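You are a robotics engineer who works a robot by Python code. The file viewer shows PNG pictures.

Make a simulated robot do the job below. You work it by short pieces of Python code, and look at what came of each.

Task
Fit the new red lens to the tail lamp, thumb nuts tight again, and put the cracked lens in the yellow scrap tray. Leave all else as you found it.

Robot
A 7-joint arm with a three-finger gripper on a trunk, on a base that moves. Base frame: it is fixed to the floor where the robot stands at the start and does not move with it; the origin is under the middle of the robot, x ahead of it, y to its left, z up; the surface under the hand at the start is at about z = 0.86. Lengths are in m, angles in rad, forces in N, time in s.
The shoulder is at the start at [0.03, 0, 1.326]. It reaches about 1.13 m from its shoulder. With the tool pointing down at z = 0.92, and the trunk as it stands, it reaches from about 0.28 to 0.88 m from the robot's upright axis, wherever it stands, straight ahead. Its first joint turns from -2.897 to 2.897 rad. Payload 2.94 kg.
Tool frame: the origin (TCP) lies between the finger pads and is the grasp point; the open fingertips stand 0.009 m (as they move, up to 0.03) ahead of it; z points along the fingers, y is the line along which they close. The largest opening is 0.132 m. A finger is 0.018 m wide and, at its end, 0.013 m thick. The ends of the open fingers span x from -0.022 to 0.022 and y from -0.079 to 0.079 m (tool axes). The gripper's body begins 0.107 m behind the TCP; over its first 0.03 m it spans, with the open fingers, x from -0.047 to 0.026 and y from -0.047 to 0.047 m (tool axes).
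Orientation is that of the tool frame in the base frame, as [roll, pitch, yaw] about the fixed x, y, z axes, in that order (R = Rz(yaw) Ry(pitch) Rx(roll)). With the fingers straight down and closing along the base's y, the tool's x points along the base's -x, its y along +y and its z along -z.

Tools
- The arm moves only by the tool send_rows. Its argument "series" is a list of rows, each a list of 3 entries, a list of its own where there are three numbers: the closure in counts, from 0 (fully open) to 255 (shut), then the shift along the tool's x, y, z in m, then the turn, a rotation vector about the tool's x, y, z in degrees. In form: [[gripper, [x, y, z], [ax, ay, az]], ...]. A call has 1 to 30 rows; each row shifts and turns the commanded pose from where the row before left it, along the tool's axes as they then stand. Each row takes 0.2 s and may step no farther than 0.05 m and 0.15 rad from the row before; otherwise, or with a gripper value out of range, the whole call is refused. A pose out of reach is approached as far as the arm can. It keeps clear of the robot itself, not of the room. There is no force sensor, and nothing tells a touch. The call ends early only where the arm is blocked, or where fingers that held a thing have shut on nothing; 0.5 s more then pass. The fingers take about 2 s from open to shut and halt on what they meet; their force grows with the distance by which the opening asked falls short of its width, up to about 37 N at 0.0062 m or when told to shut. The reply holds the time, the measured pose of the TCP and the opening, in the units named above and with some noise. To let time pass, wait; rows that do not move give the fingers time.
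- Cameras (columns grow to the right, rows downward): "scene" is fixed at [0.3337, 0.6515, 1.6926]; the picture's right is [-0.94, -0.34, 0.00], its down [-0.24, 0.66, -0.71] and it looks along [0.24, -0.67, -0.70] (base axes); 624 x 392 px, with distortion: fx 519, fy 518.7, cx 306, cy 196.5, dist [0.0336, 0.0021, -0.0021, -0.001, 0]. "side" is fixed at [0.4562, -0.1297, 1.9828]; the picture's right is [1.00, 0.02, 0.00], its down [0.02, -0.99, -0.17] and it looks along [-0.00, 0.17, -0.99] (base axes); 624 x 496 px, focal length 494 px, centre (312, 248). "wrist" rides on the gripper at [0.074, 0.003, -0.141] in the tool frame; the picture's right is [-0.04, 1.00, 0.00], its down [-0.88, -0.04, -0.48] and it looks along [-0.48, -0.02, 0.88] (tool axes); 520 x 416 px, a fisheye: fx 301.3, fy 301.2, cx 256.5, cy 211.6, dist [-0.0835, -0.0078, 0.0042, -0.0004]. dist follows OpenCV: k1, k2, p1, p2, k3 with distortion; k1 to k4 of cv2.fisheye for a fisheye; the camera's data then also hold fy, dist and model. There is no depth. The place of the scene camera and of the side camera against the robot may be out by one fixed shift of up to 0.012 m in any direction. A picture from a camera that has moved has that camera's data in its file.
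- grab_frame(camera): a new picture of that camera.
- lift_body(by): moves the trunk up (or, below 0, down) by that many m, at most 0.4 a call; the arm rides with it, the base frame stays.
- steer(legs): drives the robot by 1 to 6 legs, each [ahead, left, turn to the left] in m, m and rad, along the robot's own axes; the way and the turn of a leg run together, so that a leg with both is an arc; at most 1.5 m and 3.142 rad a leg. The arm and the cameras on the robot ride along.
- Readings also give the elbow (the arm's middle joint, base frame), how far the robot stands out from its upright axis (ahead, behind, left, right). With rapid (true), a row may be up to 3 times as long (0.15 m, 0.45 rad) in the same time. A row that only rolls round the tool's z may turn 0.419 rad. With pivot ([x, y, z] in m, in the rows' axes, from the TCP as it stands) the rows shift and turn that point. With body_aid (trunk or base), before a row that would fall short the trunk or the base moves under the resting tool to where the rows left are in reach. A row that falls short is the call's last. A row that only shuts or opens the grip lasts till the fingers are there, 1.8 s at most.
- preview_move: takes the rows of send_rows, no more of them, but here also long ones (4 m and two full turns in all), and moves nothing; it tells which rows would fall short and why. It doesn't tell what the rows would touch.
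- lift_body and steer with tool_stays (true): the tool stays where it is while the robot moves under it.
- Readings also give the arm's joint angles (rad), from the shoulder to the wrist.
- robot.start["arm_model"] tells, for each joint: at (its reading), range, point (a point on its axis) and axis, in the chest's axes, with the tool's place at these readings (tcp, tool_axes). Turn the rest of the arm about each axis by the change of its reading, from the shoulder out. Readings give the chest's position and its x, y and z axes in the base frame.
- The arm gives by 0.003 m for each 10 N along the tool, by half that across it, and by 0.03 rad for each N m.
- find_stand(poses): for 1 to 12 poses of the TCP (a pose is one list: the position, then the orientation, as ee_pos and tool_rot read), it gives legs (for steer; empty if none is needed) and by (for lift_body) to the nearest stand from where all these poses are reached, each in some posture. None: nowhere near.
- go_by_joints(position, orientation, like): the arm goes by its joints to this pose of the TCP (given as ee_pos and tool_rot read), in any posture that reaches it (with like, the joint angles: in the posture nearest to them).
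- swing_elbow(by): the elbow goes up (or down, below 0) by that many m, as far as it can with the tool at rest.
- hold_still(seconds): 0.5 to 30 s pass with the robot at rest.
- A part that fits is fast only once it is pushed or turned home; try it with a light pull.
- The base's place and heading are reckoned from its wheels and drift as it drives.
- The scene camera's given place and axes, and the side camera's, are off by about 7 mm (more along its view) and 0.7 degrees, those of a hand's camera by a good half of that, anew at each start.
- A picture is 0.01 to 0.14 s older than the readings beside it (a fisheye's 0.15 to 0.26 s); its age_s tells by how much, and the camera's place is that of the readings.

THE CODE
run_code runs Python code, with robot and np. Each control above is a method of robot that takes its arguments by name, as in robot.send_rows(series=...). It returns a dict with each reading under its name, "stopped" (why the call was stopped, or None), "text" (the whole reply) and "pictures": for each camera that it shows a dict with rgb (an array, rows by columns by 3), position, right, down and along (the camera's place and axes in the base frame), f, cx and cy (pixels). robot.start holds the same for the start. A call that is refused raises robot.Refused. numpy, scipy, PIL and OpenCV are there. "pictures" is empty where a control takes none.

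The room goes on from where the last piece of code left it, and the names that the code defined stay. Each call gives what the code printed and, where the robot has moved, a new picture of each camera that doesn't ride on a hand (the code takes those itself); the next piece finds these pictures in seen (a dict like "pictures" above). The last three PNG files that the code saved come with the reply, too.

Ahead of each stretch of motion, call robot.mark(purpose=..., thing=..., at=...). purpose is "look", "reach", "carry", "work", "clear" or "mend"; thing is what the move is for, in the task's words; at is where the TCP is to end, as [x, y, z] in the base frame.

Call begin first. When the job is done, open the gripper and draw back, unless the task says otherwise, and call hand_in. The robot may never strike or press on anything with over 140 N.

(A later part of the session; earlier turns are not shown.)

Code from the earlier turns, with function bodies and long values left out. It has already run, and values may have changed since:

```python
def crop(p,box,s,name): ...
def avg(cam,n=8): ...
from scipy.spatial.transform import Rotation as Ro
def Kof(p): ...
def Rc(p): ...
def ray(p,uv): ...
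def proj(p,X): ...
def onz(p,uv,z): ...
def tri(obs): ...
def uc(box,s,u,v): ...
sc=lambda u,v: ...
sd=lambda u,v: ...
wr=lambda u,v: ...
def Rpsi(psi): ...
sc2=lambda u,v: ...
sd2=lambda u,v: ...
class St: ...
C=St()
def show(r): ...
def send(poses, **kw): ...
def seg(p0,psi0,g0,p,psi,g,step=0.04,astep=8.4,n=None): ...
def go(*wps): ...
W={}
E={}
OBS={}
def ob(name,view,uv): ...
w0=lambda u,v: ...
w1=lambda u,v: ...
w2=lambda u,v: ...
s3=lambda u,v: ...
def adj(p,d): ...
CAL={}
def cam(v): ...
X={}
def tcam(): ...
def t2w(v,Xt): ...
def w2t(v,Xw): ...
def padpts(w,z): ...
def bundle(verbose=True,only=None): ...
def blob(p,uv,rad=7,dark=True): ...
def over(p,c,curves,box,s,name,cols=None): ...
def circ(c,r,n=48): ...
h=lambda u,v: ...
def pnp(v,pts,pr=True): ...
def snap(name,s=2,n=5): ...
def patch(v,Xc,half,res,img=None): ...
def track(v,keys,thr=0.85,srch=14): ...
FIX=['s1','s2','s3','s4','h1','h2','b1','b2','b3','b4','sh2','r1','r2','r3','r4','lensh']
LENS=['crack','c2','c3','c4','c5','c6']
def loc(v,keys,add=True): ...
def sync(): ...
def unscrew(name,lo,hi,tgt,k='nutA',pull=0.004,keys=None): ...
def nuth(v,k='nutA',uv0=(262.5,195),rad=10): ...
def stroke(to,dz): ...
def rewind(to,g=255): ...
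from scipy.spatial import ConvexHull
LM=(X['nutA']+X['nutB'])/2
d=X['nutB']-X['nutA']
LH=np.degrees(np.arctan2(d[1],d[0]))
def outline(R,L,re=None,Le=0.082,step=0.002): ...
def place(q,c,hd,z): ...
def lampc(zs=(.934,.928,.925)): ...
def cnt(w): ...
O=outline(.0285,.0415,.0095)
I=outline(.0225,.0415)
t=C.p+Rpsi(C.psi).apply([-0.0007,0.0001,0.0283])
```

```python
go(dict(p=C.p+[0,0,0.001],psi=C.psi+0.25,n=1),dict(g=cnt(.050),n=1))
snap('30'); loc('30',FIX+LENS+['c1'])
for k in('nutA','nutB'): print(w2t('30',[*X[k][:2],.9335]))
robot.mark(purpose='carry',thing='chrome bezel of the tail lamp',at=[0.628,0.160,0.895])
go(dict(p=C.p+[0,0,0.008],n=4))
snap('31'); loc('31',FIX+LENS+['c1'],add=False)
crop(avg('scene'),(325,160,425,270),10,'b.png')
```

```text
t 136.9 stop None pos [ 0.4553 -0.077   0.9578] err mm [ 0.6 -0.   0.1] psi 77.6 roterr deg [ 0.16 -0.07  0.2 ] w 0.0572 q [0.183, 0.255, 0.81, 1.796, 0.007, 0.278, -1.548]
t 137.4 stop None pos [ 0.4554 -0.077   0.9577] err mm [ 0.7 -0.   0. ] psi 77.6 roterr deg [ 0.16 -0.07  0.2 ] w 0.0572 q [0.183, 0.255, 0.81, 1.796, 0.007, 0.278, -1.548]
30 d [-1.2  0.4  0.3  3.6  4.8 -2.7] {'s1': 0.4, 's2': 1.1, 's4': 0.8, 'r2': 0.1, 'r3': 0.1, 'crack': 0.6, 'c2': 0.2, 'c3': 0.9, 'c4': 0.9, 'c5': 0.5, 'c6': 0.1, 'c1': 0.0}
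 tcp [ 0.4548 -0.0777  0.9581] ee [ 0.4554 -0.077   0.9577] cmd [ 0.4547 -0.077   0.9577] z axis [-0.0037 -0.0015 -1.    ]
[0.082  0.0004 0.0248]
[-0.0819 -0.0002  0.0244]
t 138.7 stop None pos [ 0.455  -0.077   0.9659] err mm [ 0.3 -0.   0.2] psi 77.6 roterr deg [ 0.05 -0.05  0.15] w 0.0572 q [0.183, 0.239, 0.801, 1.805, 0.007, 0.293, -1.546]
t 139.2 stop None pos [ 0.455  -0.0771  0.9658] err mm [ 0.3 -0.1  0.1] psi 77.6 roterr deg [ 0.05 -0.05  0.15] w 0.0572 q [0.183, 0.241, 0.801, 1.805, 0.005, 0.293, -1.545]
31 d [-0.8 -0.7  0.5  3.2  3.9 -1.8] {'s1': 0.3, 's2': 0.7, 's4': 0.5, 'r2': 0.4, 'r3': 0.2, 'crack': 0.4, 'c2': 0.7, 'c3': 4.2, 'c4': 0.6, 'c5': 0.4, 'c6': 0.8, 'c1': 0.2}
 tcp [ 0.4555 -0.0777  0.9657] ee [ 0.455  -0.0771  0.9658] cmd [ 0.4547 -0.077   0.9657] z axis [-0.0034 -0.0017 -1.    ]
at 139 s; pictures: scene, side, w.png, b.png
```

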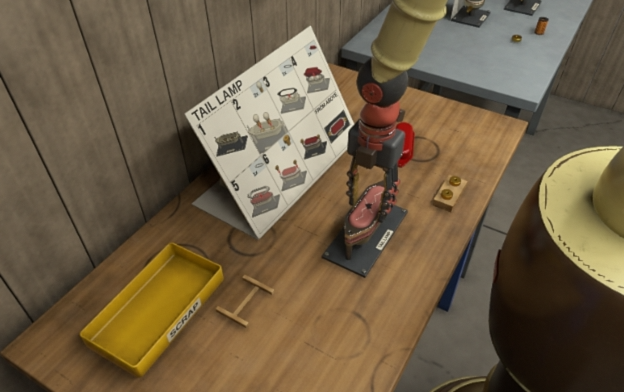

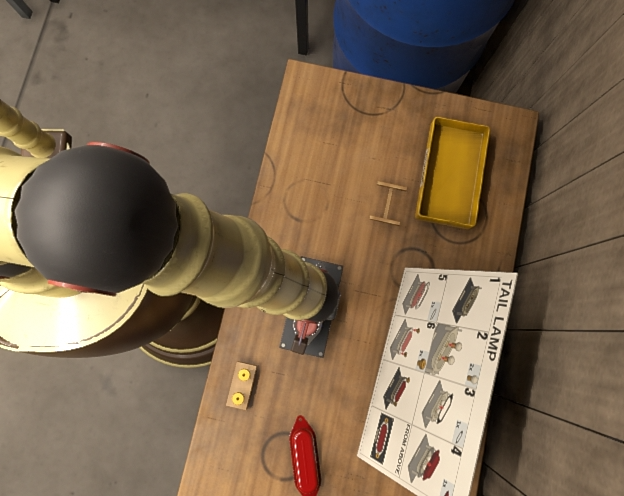

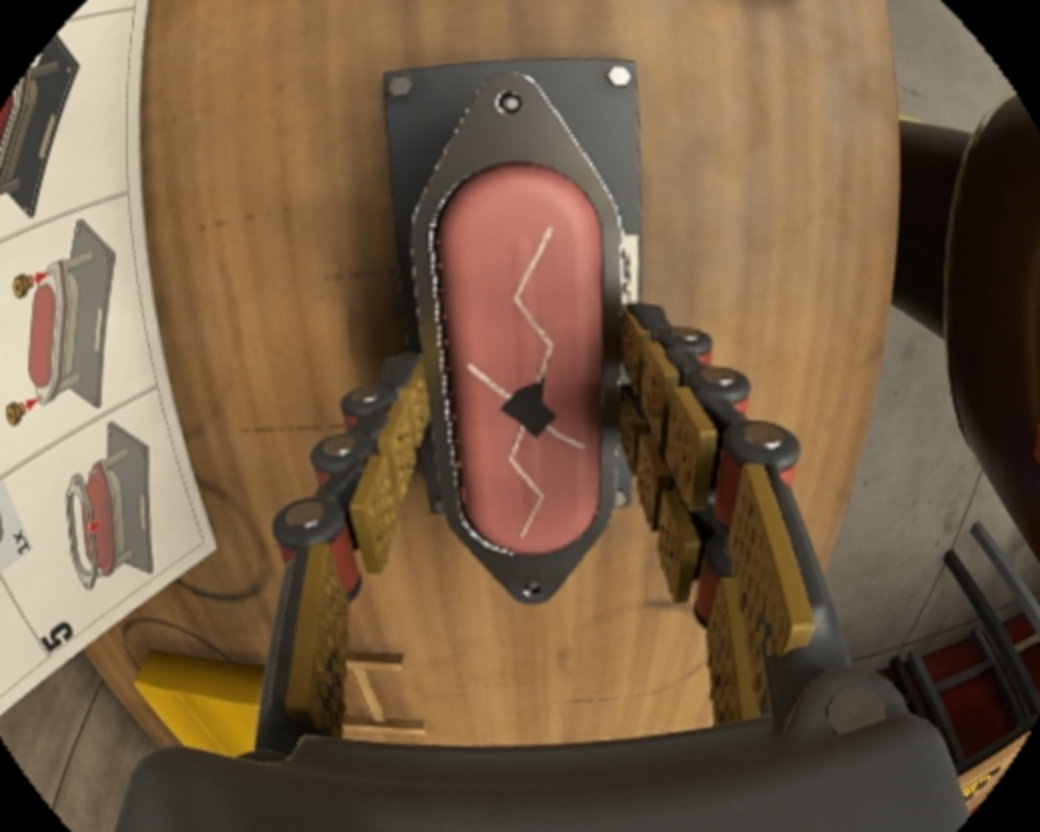

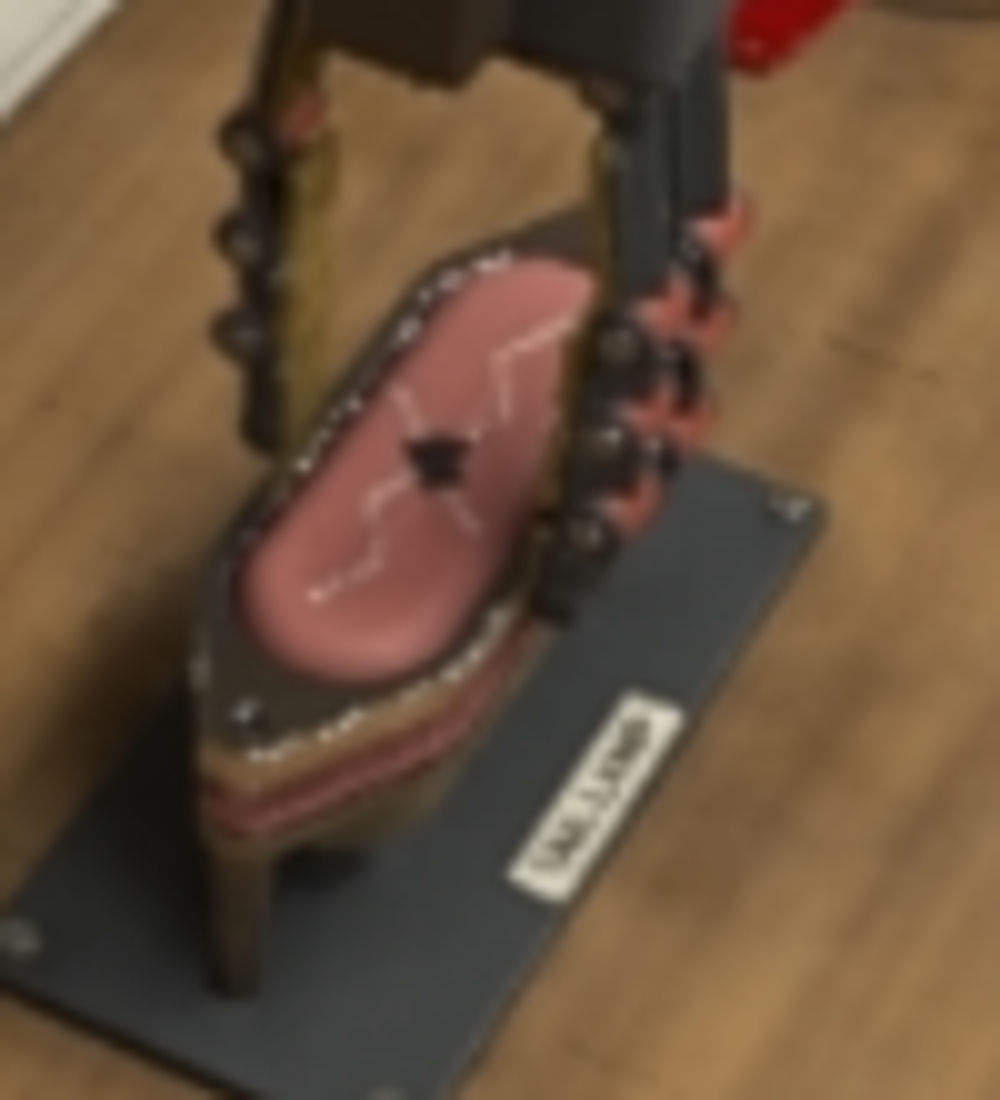

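```python
RC=np.mean([X['r%d'%i] for i in (1,2,3,4)],0); print(RC)
go(dict(p=C.p+[0,0,0.010],n=3),dict(p=C.p+[0,0,0.028],n=2),dict(p=[0.475,-0.04,1.003],n=2),dict(p=[0.55,0.09,0.995]),dict(p=[0.618,0.152,0.945],psi=78),dict(p=[RC[0],RC[1],0.915],n=2))
snap('32'); loc('32',FIX+LENS+['c1'])
print(w2t('32',RC))
over(W['32'],cam('32'),[np.array([X['r%d'%i] for i in (1,2,3,4)])],(170,20,355,320),4,'a.png')
```

```text
[0.6281 0.1601 0.8636]
t 142.9 stop None pos [0.6293 0.1618 0.9184] err mm [1.2 1.7 3.4] psi 78.0 roterr deg [-0.02 -0.38  0.3 ] w 0.0572 q [-0.264, 0.661, 0.628, 1.316, -0.002, 0.524, -1.101]
t 143.4 stop None pos [0.6308 0.1622 0.9182] err mm [2.7 2.1 3.2] psi 78.0 roterr deg [-0.02 -0.38  0.3 ] w 0.0572 q [-0.264, 0.661, 0.627, 1.312, -0.002, 0.527, -1.101]
Traceback (most recent call last):
  File "code20", line 30, in loc
    pts=track(v,keys); pnp(v,pts)
                       ~~~^^^^^^^
  File "code15", line 7, in pnp
    r=least_squares(f,np.zeros(6),loss='soft_l1',f_scale=2,x_scale=1e-3); f(r.x)
  File "code15", line 6, in f
    CAL[v]=d; return np.r_[d/sig,(proj(cam(v),Xs)-uv).ravel()/.35]
                                  ~~~~^^^^^^^^^^^
  File "code3", line 17, in proj
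    X=np.atleast_2d(X); c=(X-p['position'])@Rc(p)
                           ~^~~~~~~~~~~~~~
ValueError: operands could not be broadcast together with shapes (1,0) (3,)
at 143 s; pictures: scene, side, w.png
```

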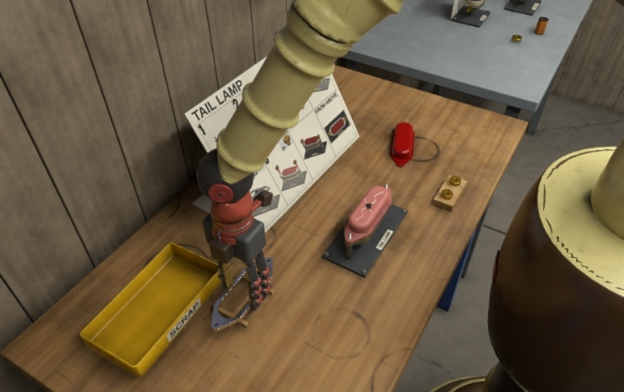

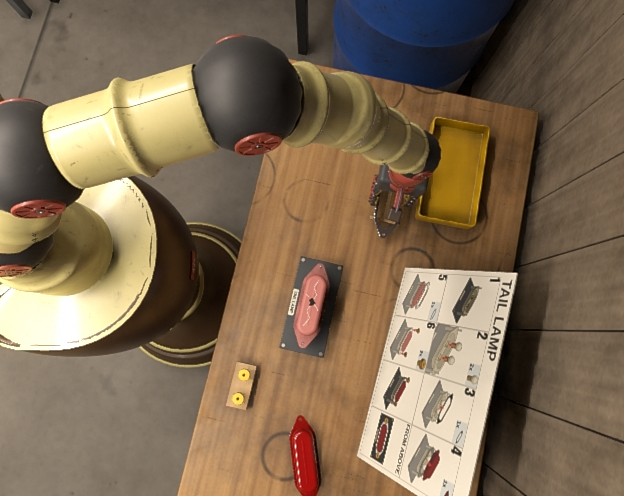

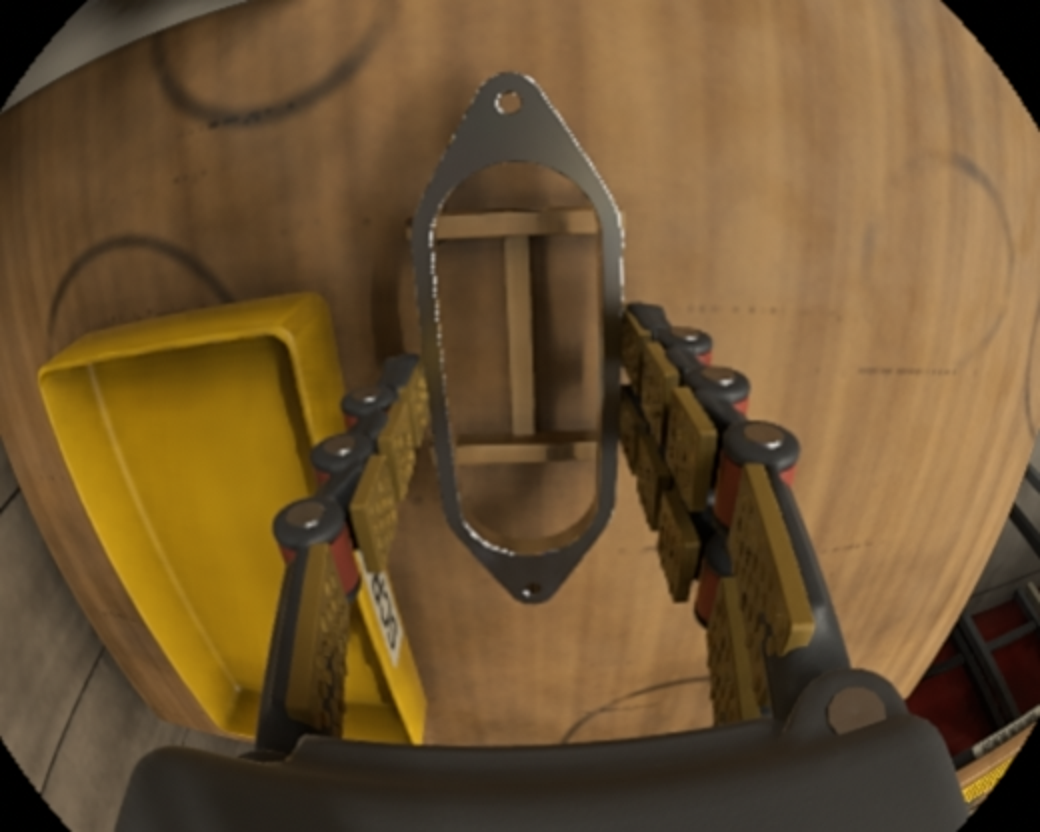

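```python
def loc(v,keys,add=True):
    pts=track(v,keys)
    if not pts: CAL[v]=np.zeros(6); print('no landmarks'); return
    pnp(v,pts)
    if add:
        for k,uv in pts.items():
            if np.linalg.norm(proj(cam(v),X[k])-uv)<1.5: ob(k,v,uv)
CAL['32']=np.zeros(6)
print(w2t('32',RC),np.linalg.norm((X['r1']+X['r2']-X['r3']-X['r4'])/2))
for z in (.05,.054,.058):
    a,b=onz(tcam(),h(517,224),z),onz(tcam(),h(524,453.5),z); print(z,a,b,(a+b)/2,np.linalg.norm(a-b))
crop(avg('scene'),(190,250,290,350),10,'b.png')
```

```text
[0.0036 0.0004 0.0559] 0.08353867822350541
0.05 [0.0434 0.0004 0.05  ] [-0.0393 -0.0012  0.05  ] [ 0.0021 -0.0004  0.05  ] 0.08280657580356042
0.054 [0.0428 0.0004 0.054 ] [-0.0418 -0.0012  0.054 ] [ 0.0005 -0.0004  0.054 ] 0.08458508098663678
0.058 [0.0421 0.0004 0.058 ] [-0.0442 -0.0013  0.058 ] [-0.001  -0.0004  0.058 ] 0.08636358616971314
at 143 s; pictures: b.png
```

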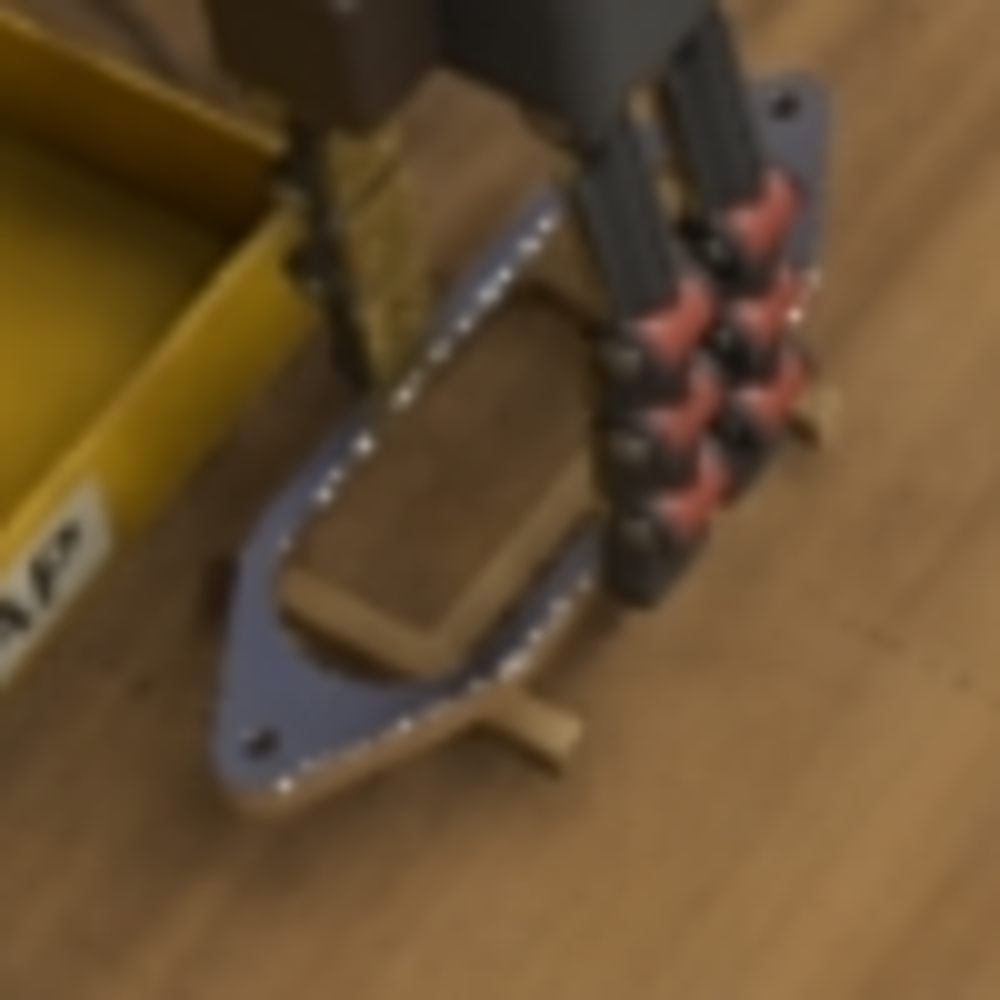

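```python
t=C.p+Rpsi(C.psi).apply([0.001,-0.0004,0])
go(dict(p=t-[0,0,0.015],psi=C.psi-0.6,n=2),dict(p=t-[0,0,0.0212],n=2))
snap('33')
robot.mark(purpose='clear',thing='chrome bezel of the tail lamp',at=[0.628,0.16,0.93])
go(dict(g=cnt(.068),n=1)); snap('34'); BZ=(np.array(C.r['ee_pos']),C.psi)
crop(W['34'],(0,0,520,416),2,'a.png')
go(dict(p=C.p+[0,0,0.03],n=1)); sync()
robot.mark(purpose='reach',thing='cracked lens',at=[LM[0],LM[1],0.959])
go(dict(p=[0.56,0.08,0.995]),dict(p=[0.47,-0.055,1.003],g=cnt(.06)),dict(p=[LM[0],LM[1],0.985],psi=77.6,n=2))
snap('35'); loc('35',FIX+LENS+['c1'])
for k in('nutA','nutB'): print(w2t('35',[*X[k][:2],.9265]))
crop(avg('scene'),(190,160,420,350),5,'b.png')
```

```text
t 144.4 stop None pos [0.6289 0.1607 0.9001] err mm [0.7 1.7 6.3] psi 77.4 roterr deg [ 0.06 -0.28  0.38] w 0.0572 q [-0.262, 0.7, 0.63, 1.29, 0.0, 0.511, -1.096]
t 144.9 stop None pos [0.6289 0.1608 0.9   ] err mm [0.7 1.8 6.2] psi 77.4 roterr deg [ 0.07 -0.23  0.38] w 0.0572 q [-0.262, 0.702, 0.628, 1.288, 0.002, 0.515, -1.098]
t 145.9 stop None pos [0.6283 0.1612 0.8971] err mm [0.1 2.2 3.3] psi 77.4 roterr deg [-0.03 -0.14  0.04] w 0.0676 q [-0.262, 0.705, 0.632, 1.288, 0.002, 0.51, -1.089]
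t 146.4 stop None pos [0.6287 0.1613 0.8968] err mm [0.5 2.3 3. ] psi 77.4 roterr deg [-0.02 -0.09 -0.19] w 0.0676 q [-0.262, 0.707, 0.632, 1.286, 0.002, 0.511, -1.089]
t 147.7 stop None pos [0.6274 0.1614 0.9245] err mm [-0.8  2.4  0.7] psi 77.4 roterr deg [ 0.12 -0.   -0.02] w 0.0679 q [-0.262, 0.651, 0.623, 1.319, 0.002, 0.539, -1.089]
t 151.3 stop None pos [ 0.456  -0.0785  0.9863] err mm [ 1.4 -0.8  1.3] psi 77.6 roterr deg [ 0.27 -0.09  0.3 ] w 0.0606 q [0.188, 0.197, 0.791, 1.822, 0.019, 0.326, -1.567]
t 151.8 stop None pos [ 0.4565 -0.0784  0.9866] err mm [ 1.9 -0.7  1.6] psi 77.6 roterr deg [ 0.27 -0.09  0.3 ] w 0.0606 q [0.188, 0.197, 0.789, 1.822, 0.021, 0.326, -1.567]
35 d [ 0.1 -0.2  0.9  5.4  1.9 -0.8] {'s1': 0.5, 's2': 1.2, 's3': 0.8, 's4': 0.5, 'r2': 0.2, 'r3': 0.1, 'crack': 0.4, 'c2': 0.7, 'c3': 1.1, 'c5': 0.4, 'c6': 0.2, 'c1': 0.1}
 tcp [ 0.4555 -0.0784  0.9857] ee [ 0.4565 -0.0784  0.9866] cmd [ 0.4546 -0.0777  0.985 ] z axis [ 0.0026 -0.0001 -1.    ]
[0.0814 0.0014 0.0592]
[-0.0824  0.0008  0.0593]
at 152 s; pictures: scene, side, a.png, w.png, b.png
```

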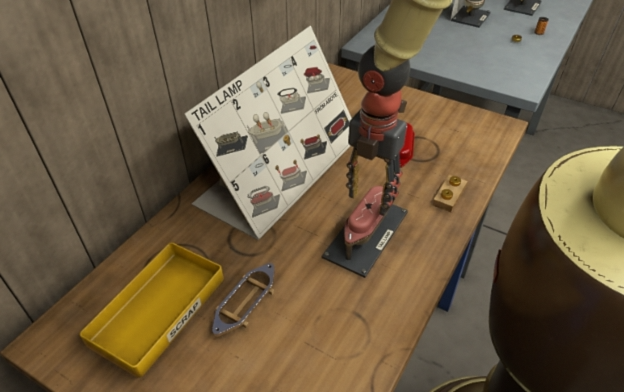

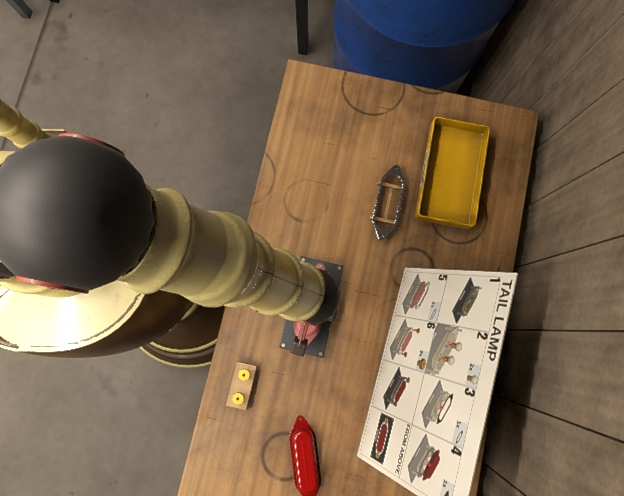

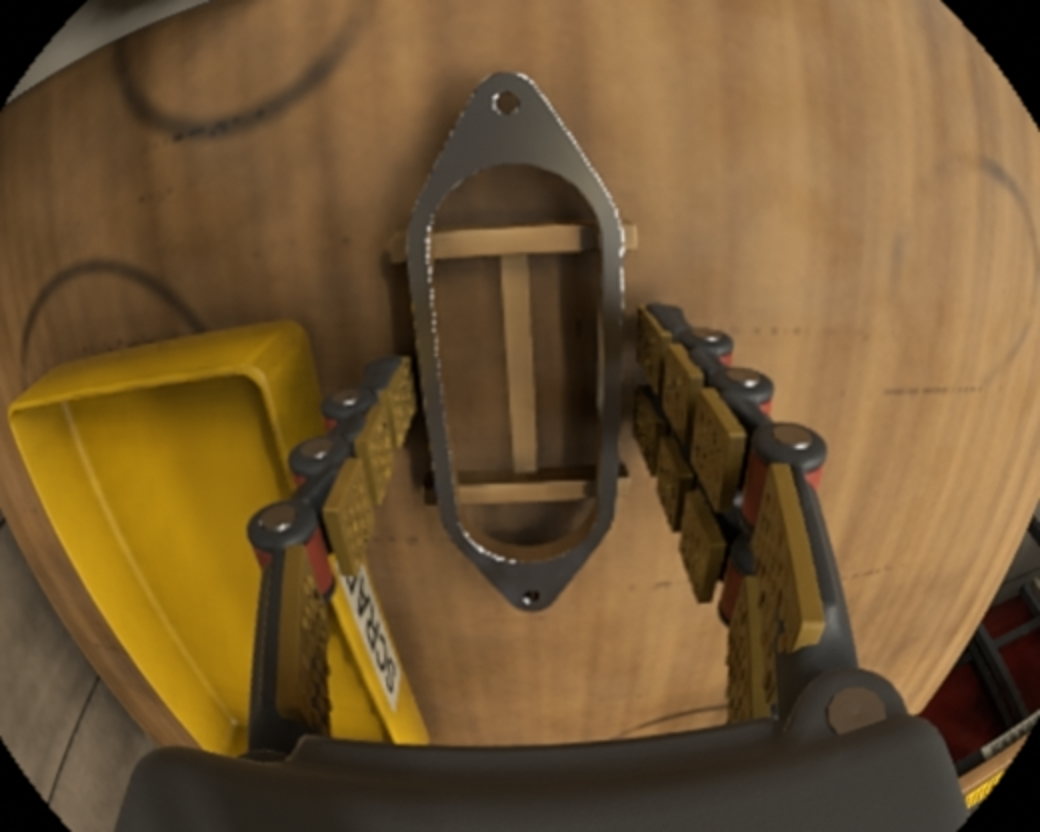

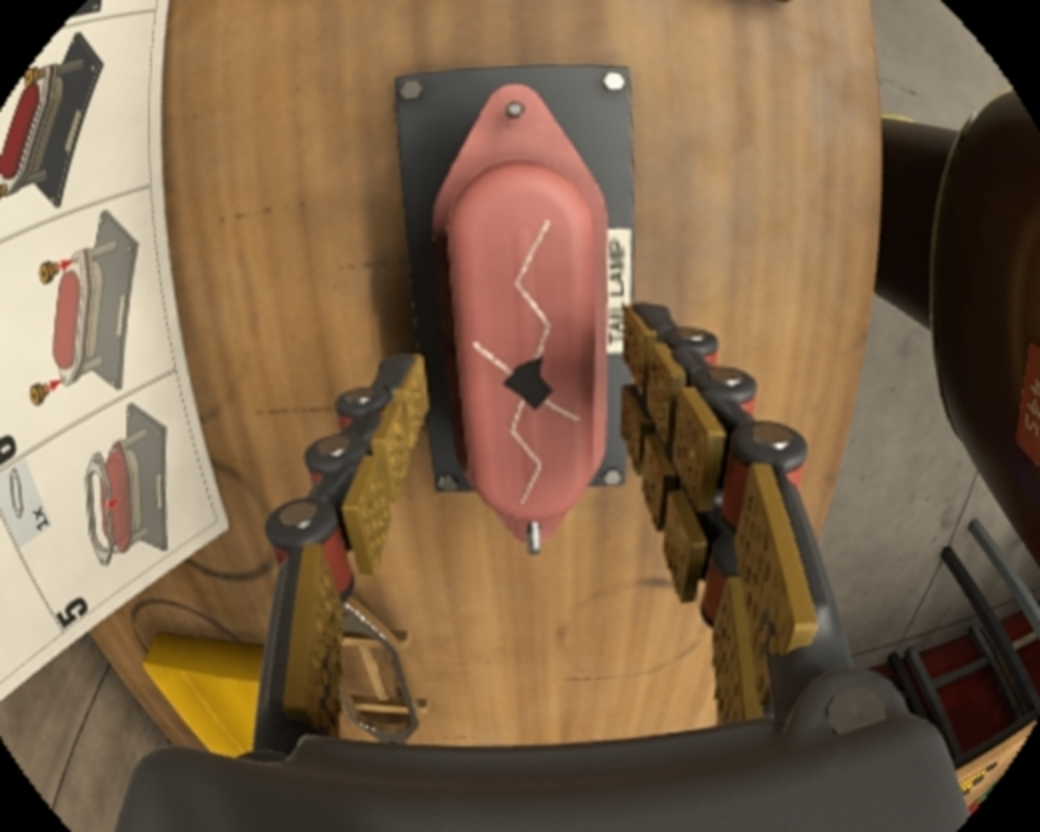

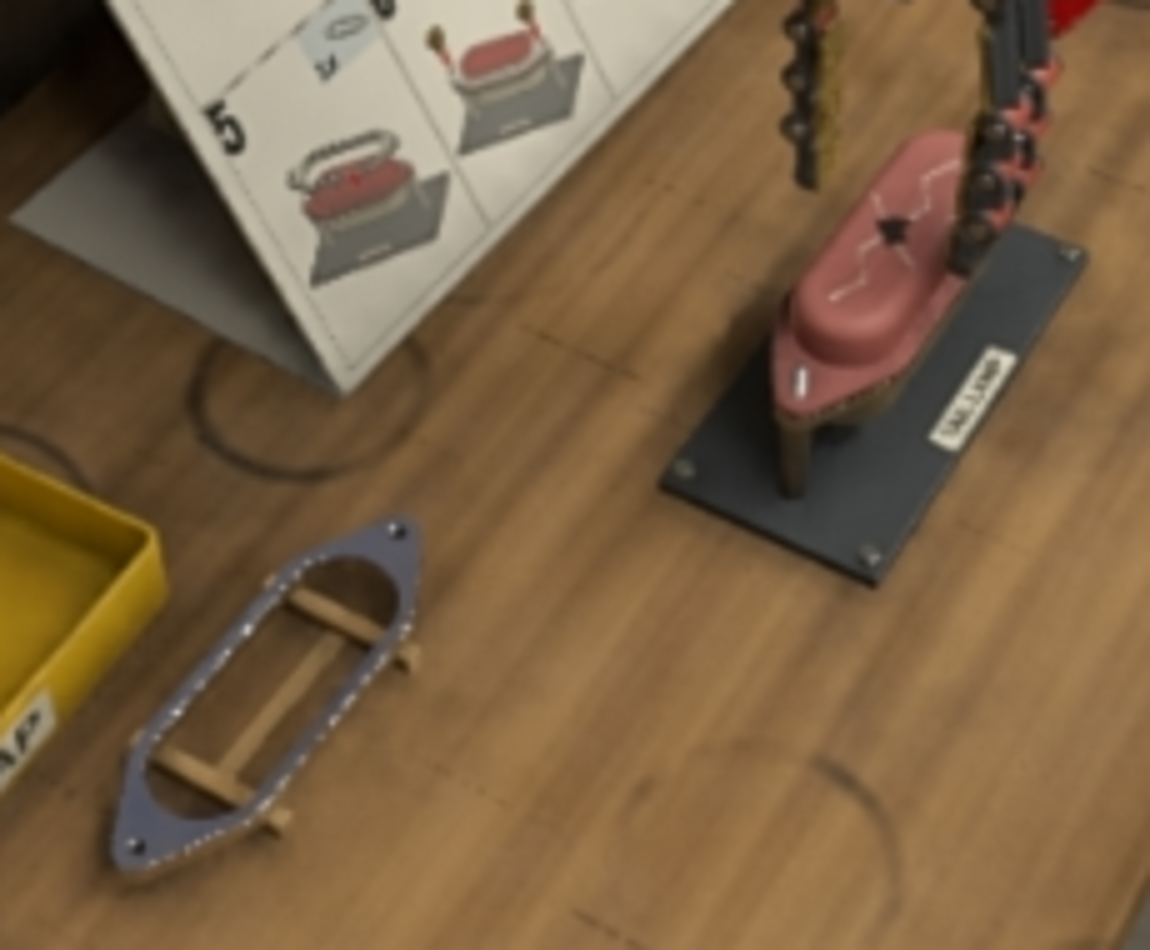

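```python
t=C.p+Rpsi(C.psi).apply([-0.0005,0.001,0.0268])
go(dict(p=t,g=cnt(.053),psi=C.psi-0.15,n=4),dict(n=1),dict(g=cnt(.037),n=1))
snap('36'); loc('36',FIX+LENS+['c1'],add=False)
for k in('nutA','nutB'): print(w2t('36',[*X[k][:2],.9265]))
crop(W['36'],(0,0,520,416),2,'a.png')
robot.mark(purpose='carry',thing='cracked lens',at=[0.772,0.229,0.90])
go(dict(p=C.p+[0,0,0.009],n=4))
snap('37'); loc('37',FIX,add=False)
crop(avg('scene'),(325,160,425,270),10,'b.png')
```

```text
t 154.2 stop None pos [ 0.4552 -0.0796  0.9569] err mm [ 1.4 -2.6 -1.3] psi 77.4 roterr deg [ 0.5  -0.38  0.05] w 0.044 q [0.194, 0.25, 0.817, 1.792, 0.033, 0.276, -1.578]
t 154.7 stop None pos [ 0.4552 -0.0796  0.9569] err mm [ 1.4 -2.6 -1.3] psi 77.4 roterr deg [ 0.5  -0.38  0.05] w 0.044 q [0.194, 0.25, 0.817, 1.792, 0.033, 0.276, -1.578]
36 d [ 0.4 -0.6  1.   3.  -0.7 -2.8] {'s1': 1.0, 's3': 1.1, 's4': 0.3, 'r2': 0.3, 'r3': 0.5, 'crack': 0.4, 'c3': 5.0, 'c5': 0.3, 'c6': 1.5, 'c1': 0.5}
 tcp [ 0.4541 -0.0803  0.9583] ee [ 0.4552 -0.0796  0.9569] cmd [ 0.4538 -0.077   0.9582] z axis [ 0.0059  0.004  -1.    ]
[ 0.0795 -0.0002  0.0314]
[-0.0844  0.0007  0.0322]
t 156.0 stop None pos [ 0.455  -0.0785  0.9673] err mm [ 1.2 -1.5  0.1] psi 77.4 roterr deg [ 0.42 -0.24  0.16] w 0.044 q [0.19, 0.236, 0.808, 1.799, 0.026, 0.293, -1.569]
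t 156.5 stop None pos [ 0.4552 -0.0785  0.9674] err mm [ 1.4 -1.5  0.2] psi 77.4 roterr deg [ 0.32 -0.16  0.16] w 0.044 q [0.188, 0.236, 0.808, 1.799, 0.021, 0.295, -1.566]
37 d [-0.2 -1.6  1.8  0.1  0.3 -1.1] {'s1': 0.2, 's3': 0.7, 's4': 0.3, 'r2': 0.8, 'r3': 0.7}
 tcp [ 0.4548 -0.08    0.9647] ee [ 0.4552 -0.0785  0.9674] cmd [ 0.4538 -0.077   0.9672] z axis [ 0.0015  0.0052 -1.    ]
at 157 s; pictures: scene, side, a.png, w.png, b.png
```

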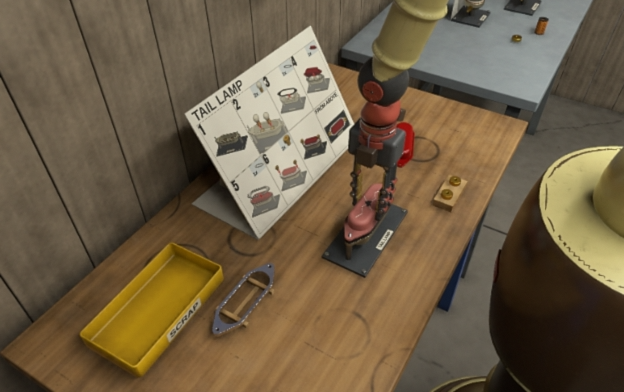

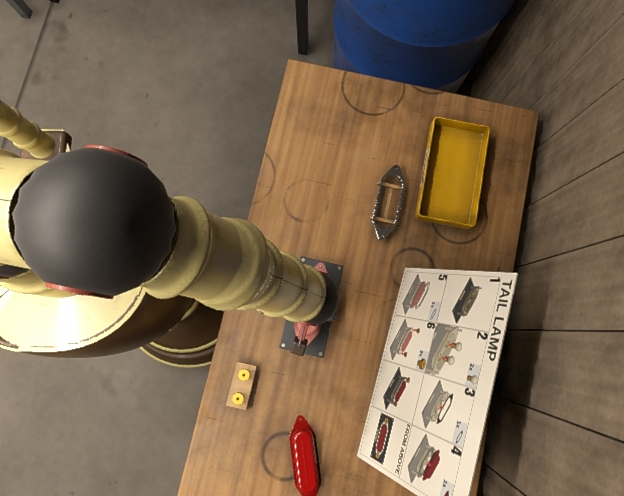

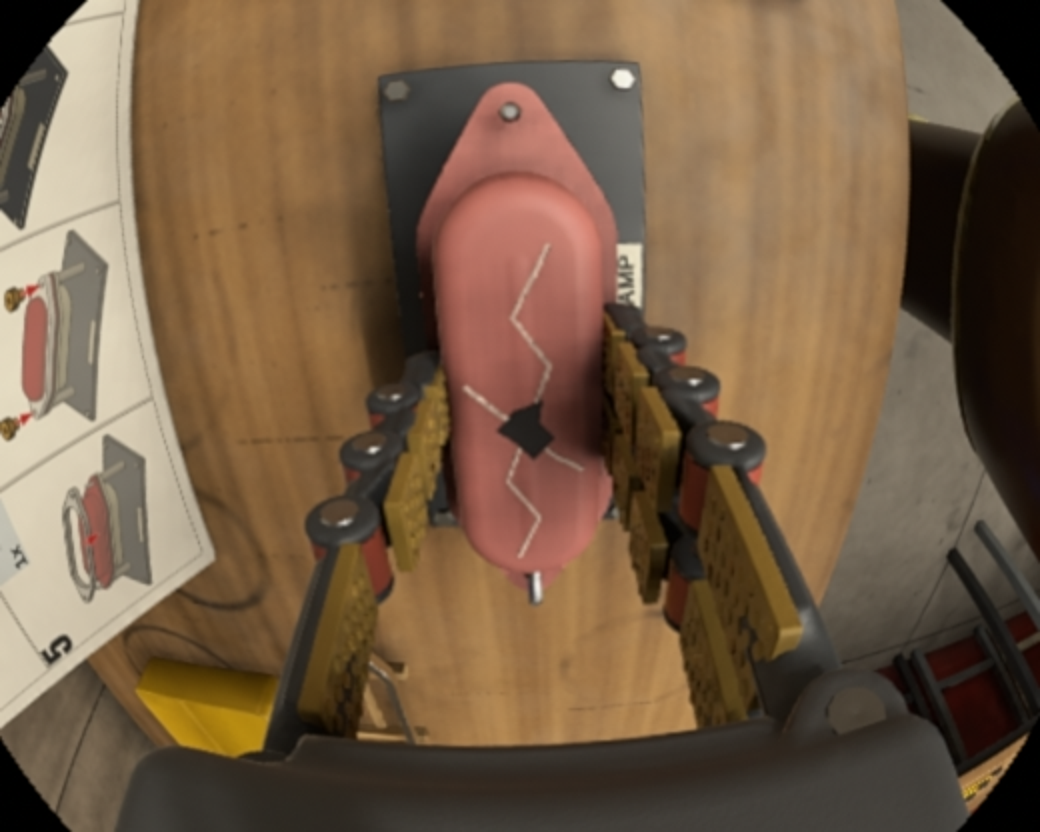

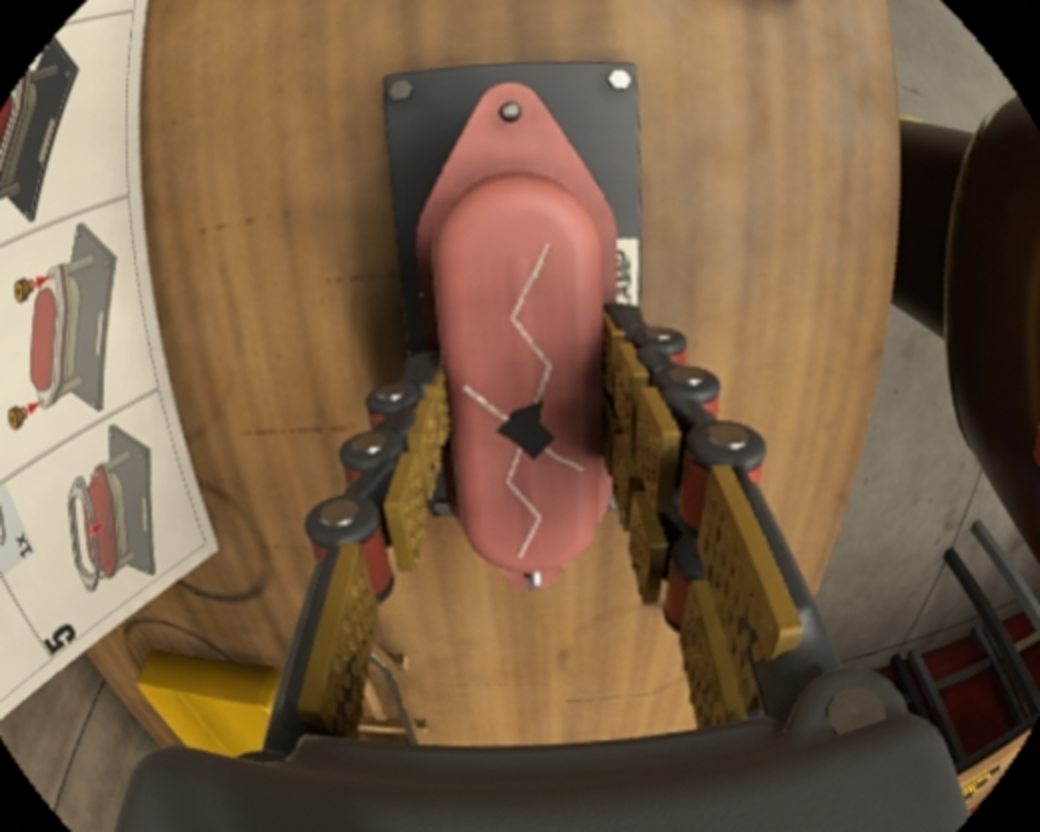

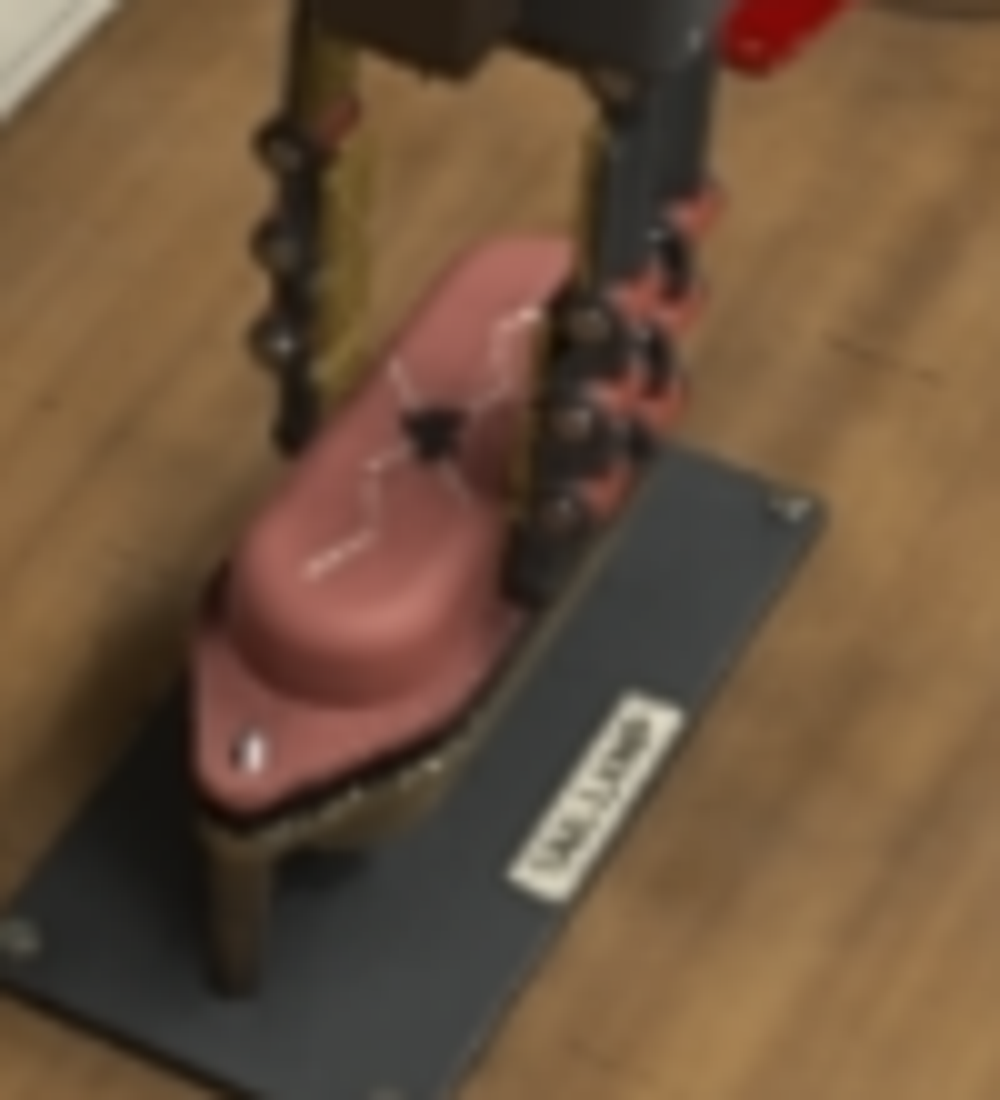

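```python
TC=np.mean([X['t%d'%i] for i in (1,2,3,4)],0); d=X['t3']+X['t4']-X['t1']-X['t2']; TH=np.degrees(np.arctan2(d[1],d[0])); print(TC,TH)
print(robot.preview_move(series=[[int(C.g),list(Rpsi(C.psi).inv().apply([TC[0],TC[1],1.0]-C.p)),[0,0,0]],[int(C.g),[0,0,0.105],[0,0,0]]])['text'])
go(dict(p=C.p+[0,0,0.009],n=3),dict(p=C.p+[0,0,0.030],n=2),dict(p=[0.48,-0.035,1.008],n=2),dict(p=[0.60,0.13,1.0],psi=79),dict(p=[TC[0]-.012,TC[1]-.005,0.965],psi=TH),dict(p=[TC[0],TC[1],0.94],n=1),dict(p=[TC[0],TC[1],0.915],n=2))
snap('38')
E['38']={c:avg(c) for c in('scene','side')}
crop(E['38']['scene'],(315,160,425,280),9,'b.png'); crop(E['38']['side'],(270,245,355,365),9,'a.png')
```

```text
[0.7746 0.2293 0.8918] 79.62059532550846
every row is in reach
t 161.2 stop None pos [0.7771 0.2282 0.9177] err mm [ 2.5 -1.1  2.7] psi 79.6 roterr deg [ 0.07 -0.28  0.23] w 0.044 q [-0.297, 1.082, 0.353, 0.817, 0.0, 0.878, -1.098]
t 161.7 stop None pos [0.7765 0.2264 0.9153] err mm [ 1.9 -2.9  0.3] psi 79.6 roterr deg [ 0.07 -0.28  0.23] w 0.044 q [-0.295, 1.086, 0.353, 0.815, 0.0, 0.878, -1.098]
at 162 s; pictures: scene, side, w.png, b.png, a.png
```

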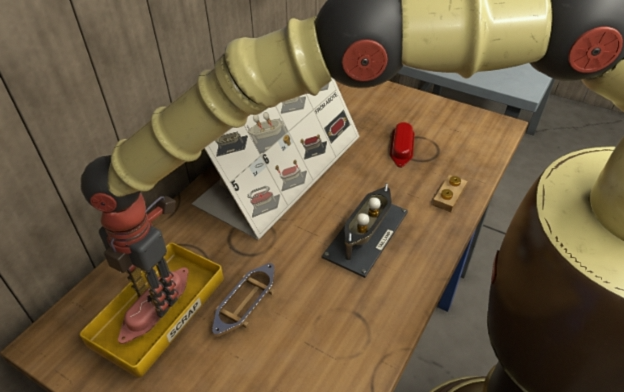

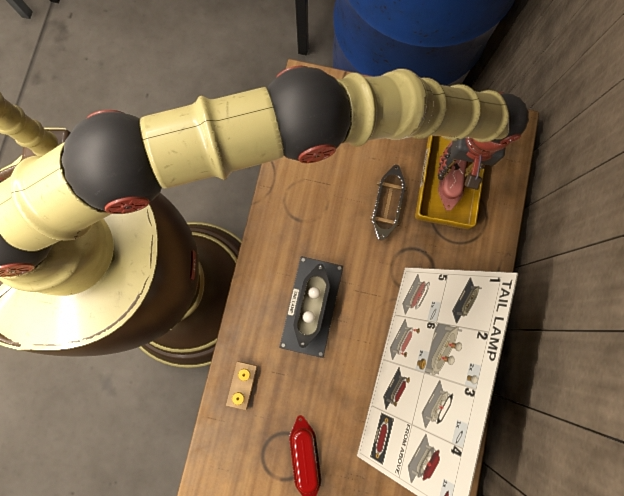

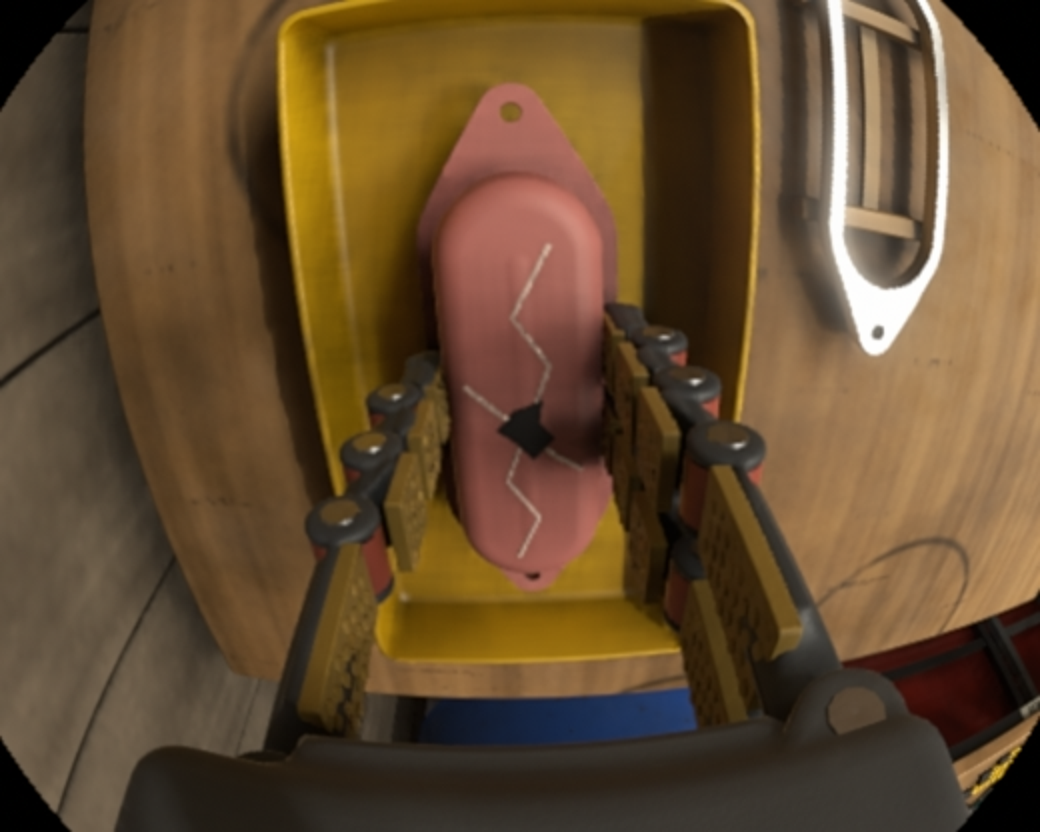

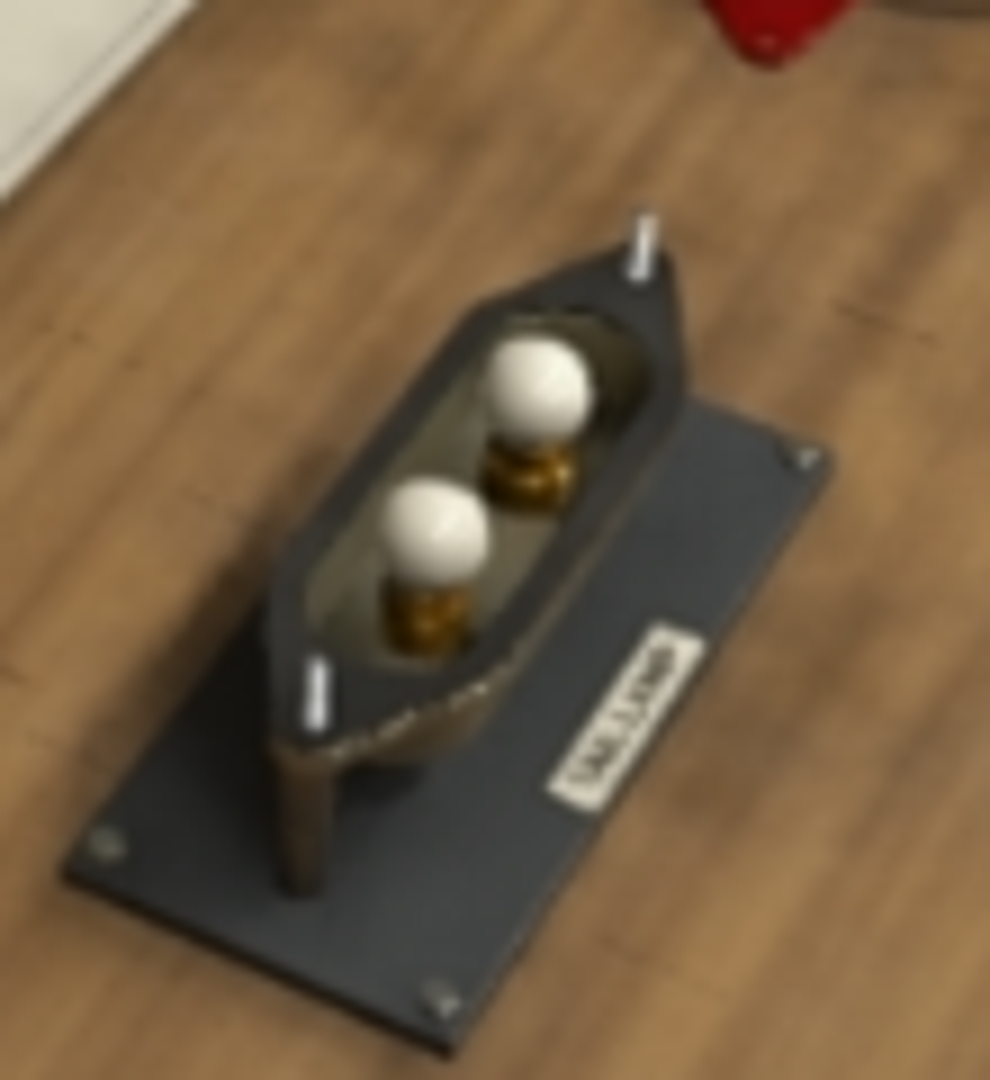

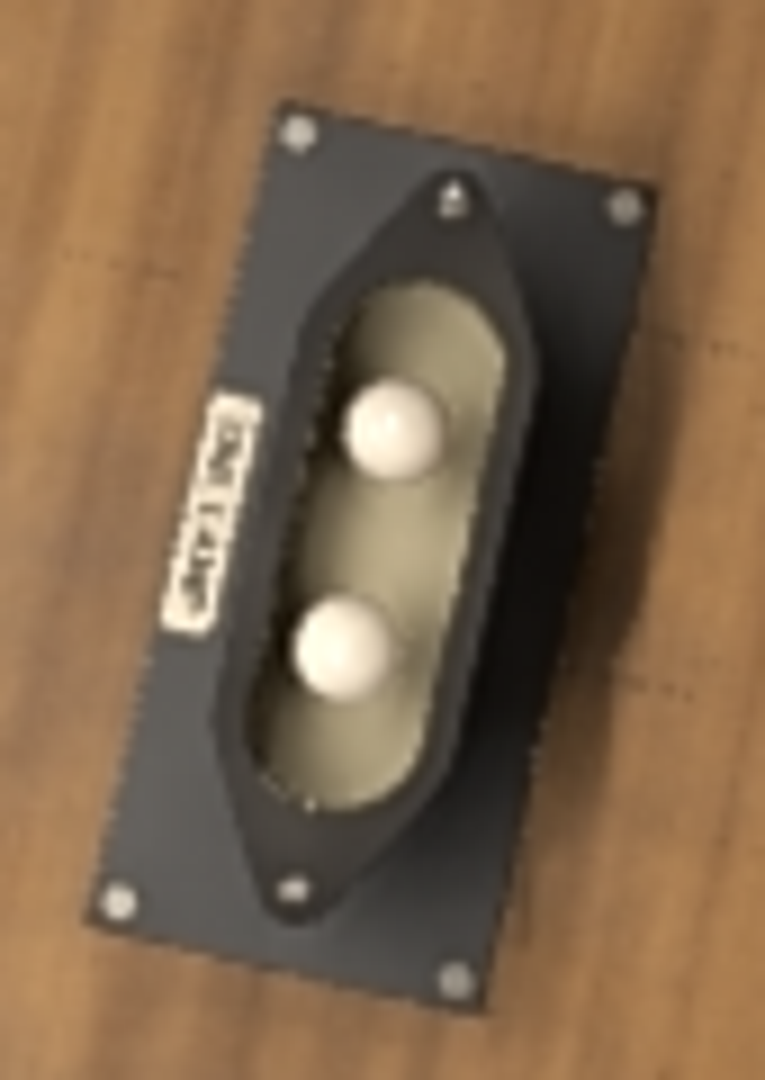

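```python
go(dict(p=C.p-[0,0,0.013],n=2),dict(p=C.p-[0,0,0.0175],n=2))
robot.mark(purpose='clear',thing='cracked lens',at=[TC[0],TC[1],0.945])
go(dict(g=cnt(.06),n=1),dict(p=C.p+[0,0,0.048],n=2)); sync()
NC=(X['lensh']+X['lensh2'])/2; d=X['lensh']-X['lensh2']; NH=np.degrees(np.arctan2(d[1],d[0])); print(NC,NH)
robot.mark(purpose='reach',thing='new red lens',at=[NC[0],NC[1],0.894])
go(dict(p=[0.70,0.18,0.99],psi=81),dict(p=[0.56,0.02,1.015],psi=86),dict(p=[0.475,-0.22,1.01],psi=93),dict(p=[NC[0]+.003,NC[1]+.02,0.95],psi=NH),dict(p=[NC[0],NC[1],0.925],n=2))
snap('39')
crop(avg('scene'),(70,230,290,385),5,'b.png')
```

```text
t 163.4 stop None pos [0.7764 0.2296 0.8988] err mm [1.8 0.3 1.3] psi 79.6 roterr deg [ 0.27 -0.14  0.23] w 0.044 q [-0.295, 1.114, 0.353, 0.799, 0.003, 0.862, -1.101]
t 165.9 stop None pos [0.7747 0.2254 0.9495] err mm [ 0.1 -3.9  4. ] psi 79.6 roterr deg [ 0.15 -0.12  0.23] w 0.0599 q [-0.293, 1.018, 0.356, 0.859, 0.003, 0.897, -1.103]
[ 0.444  -0.4032  0.8602] 98.14599713602153
t 171.8 stop None pos [ 0.4457 -0.4017  0.921 ] err mm [ 1.7  1.5 -4. ] psi 98.1 roterr deg [ 0.33 -0.28  0.26] w 0.0599 q [0.773, 0.571, 0.691, 1.407, 0.017, 0.468, -2.506]
t 172.3 stop None pos [ 0.4455 -0.4018  0.9211] err mm [ 1.5  1.4 -3.9] psi 98.1 roterr deg [ 0.33 -0.28  0.26] w 0.0599 q [0.773, 0.571, 0.691, 1.407, 0.017, 0.468, -2.506]
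at 172 s; pictures: scene, side, w.png, b.png
```

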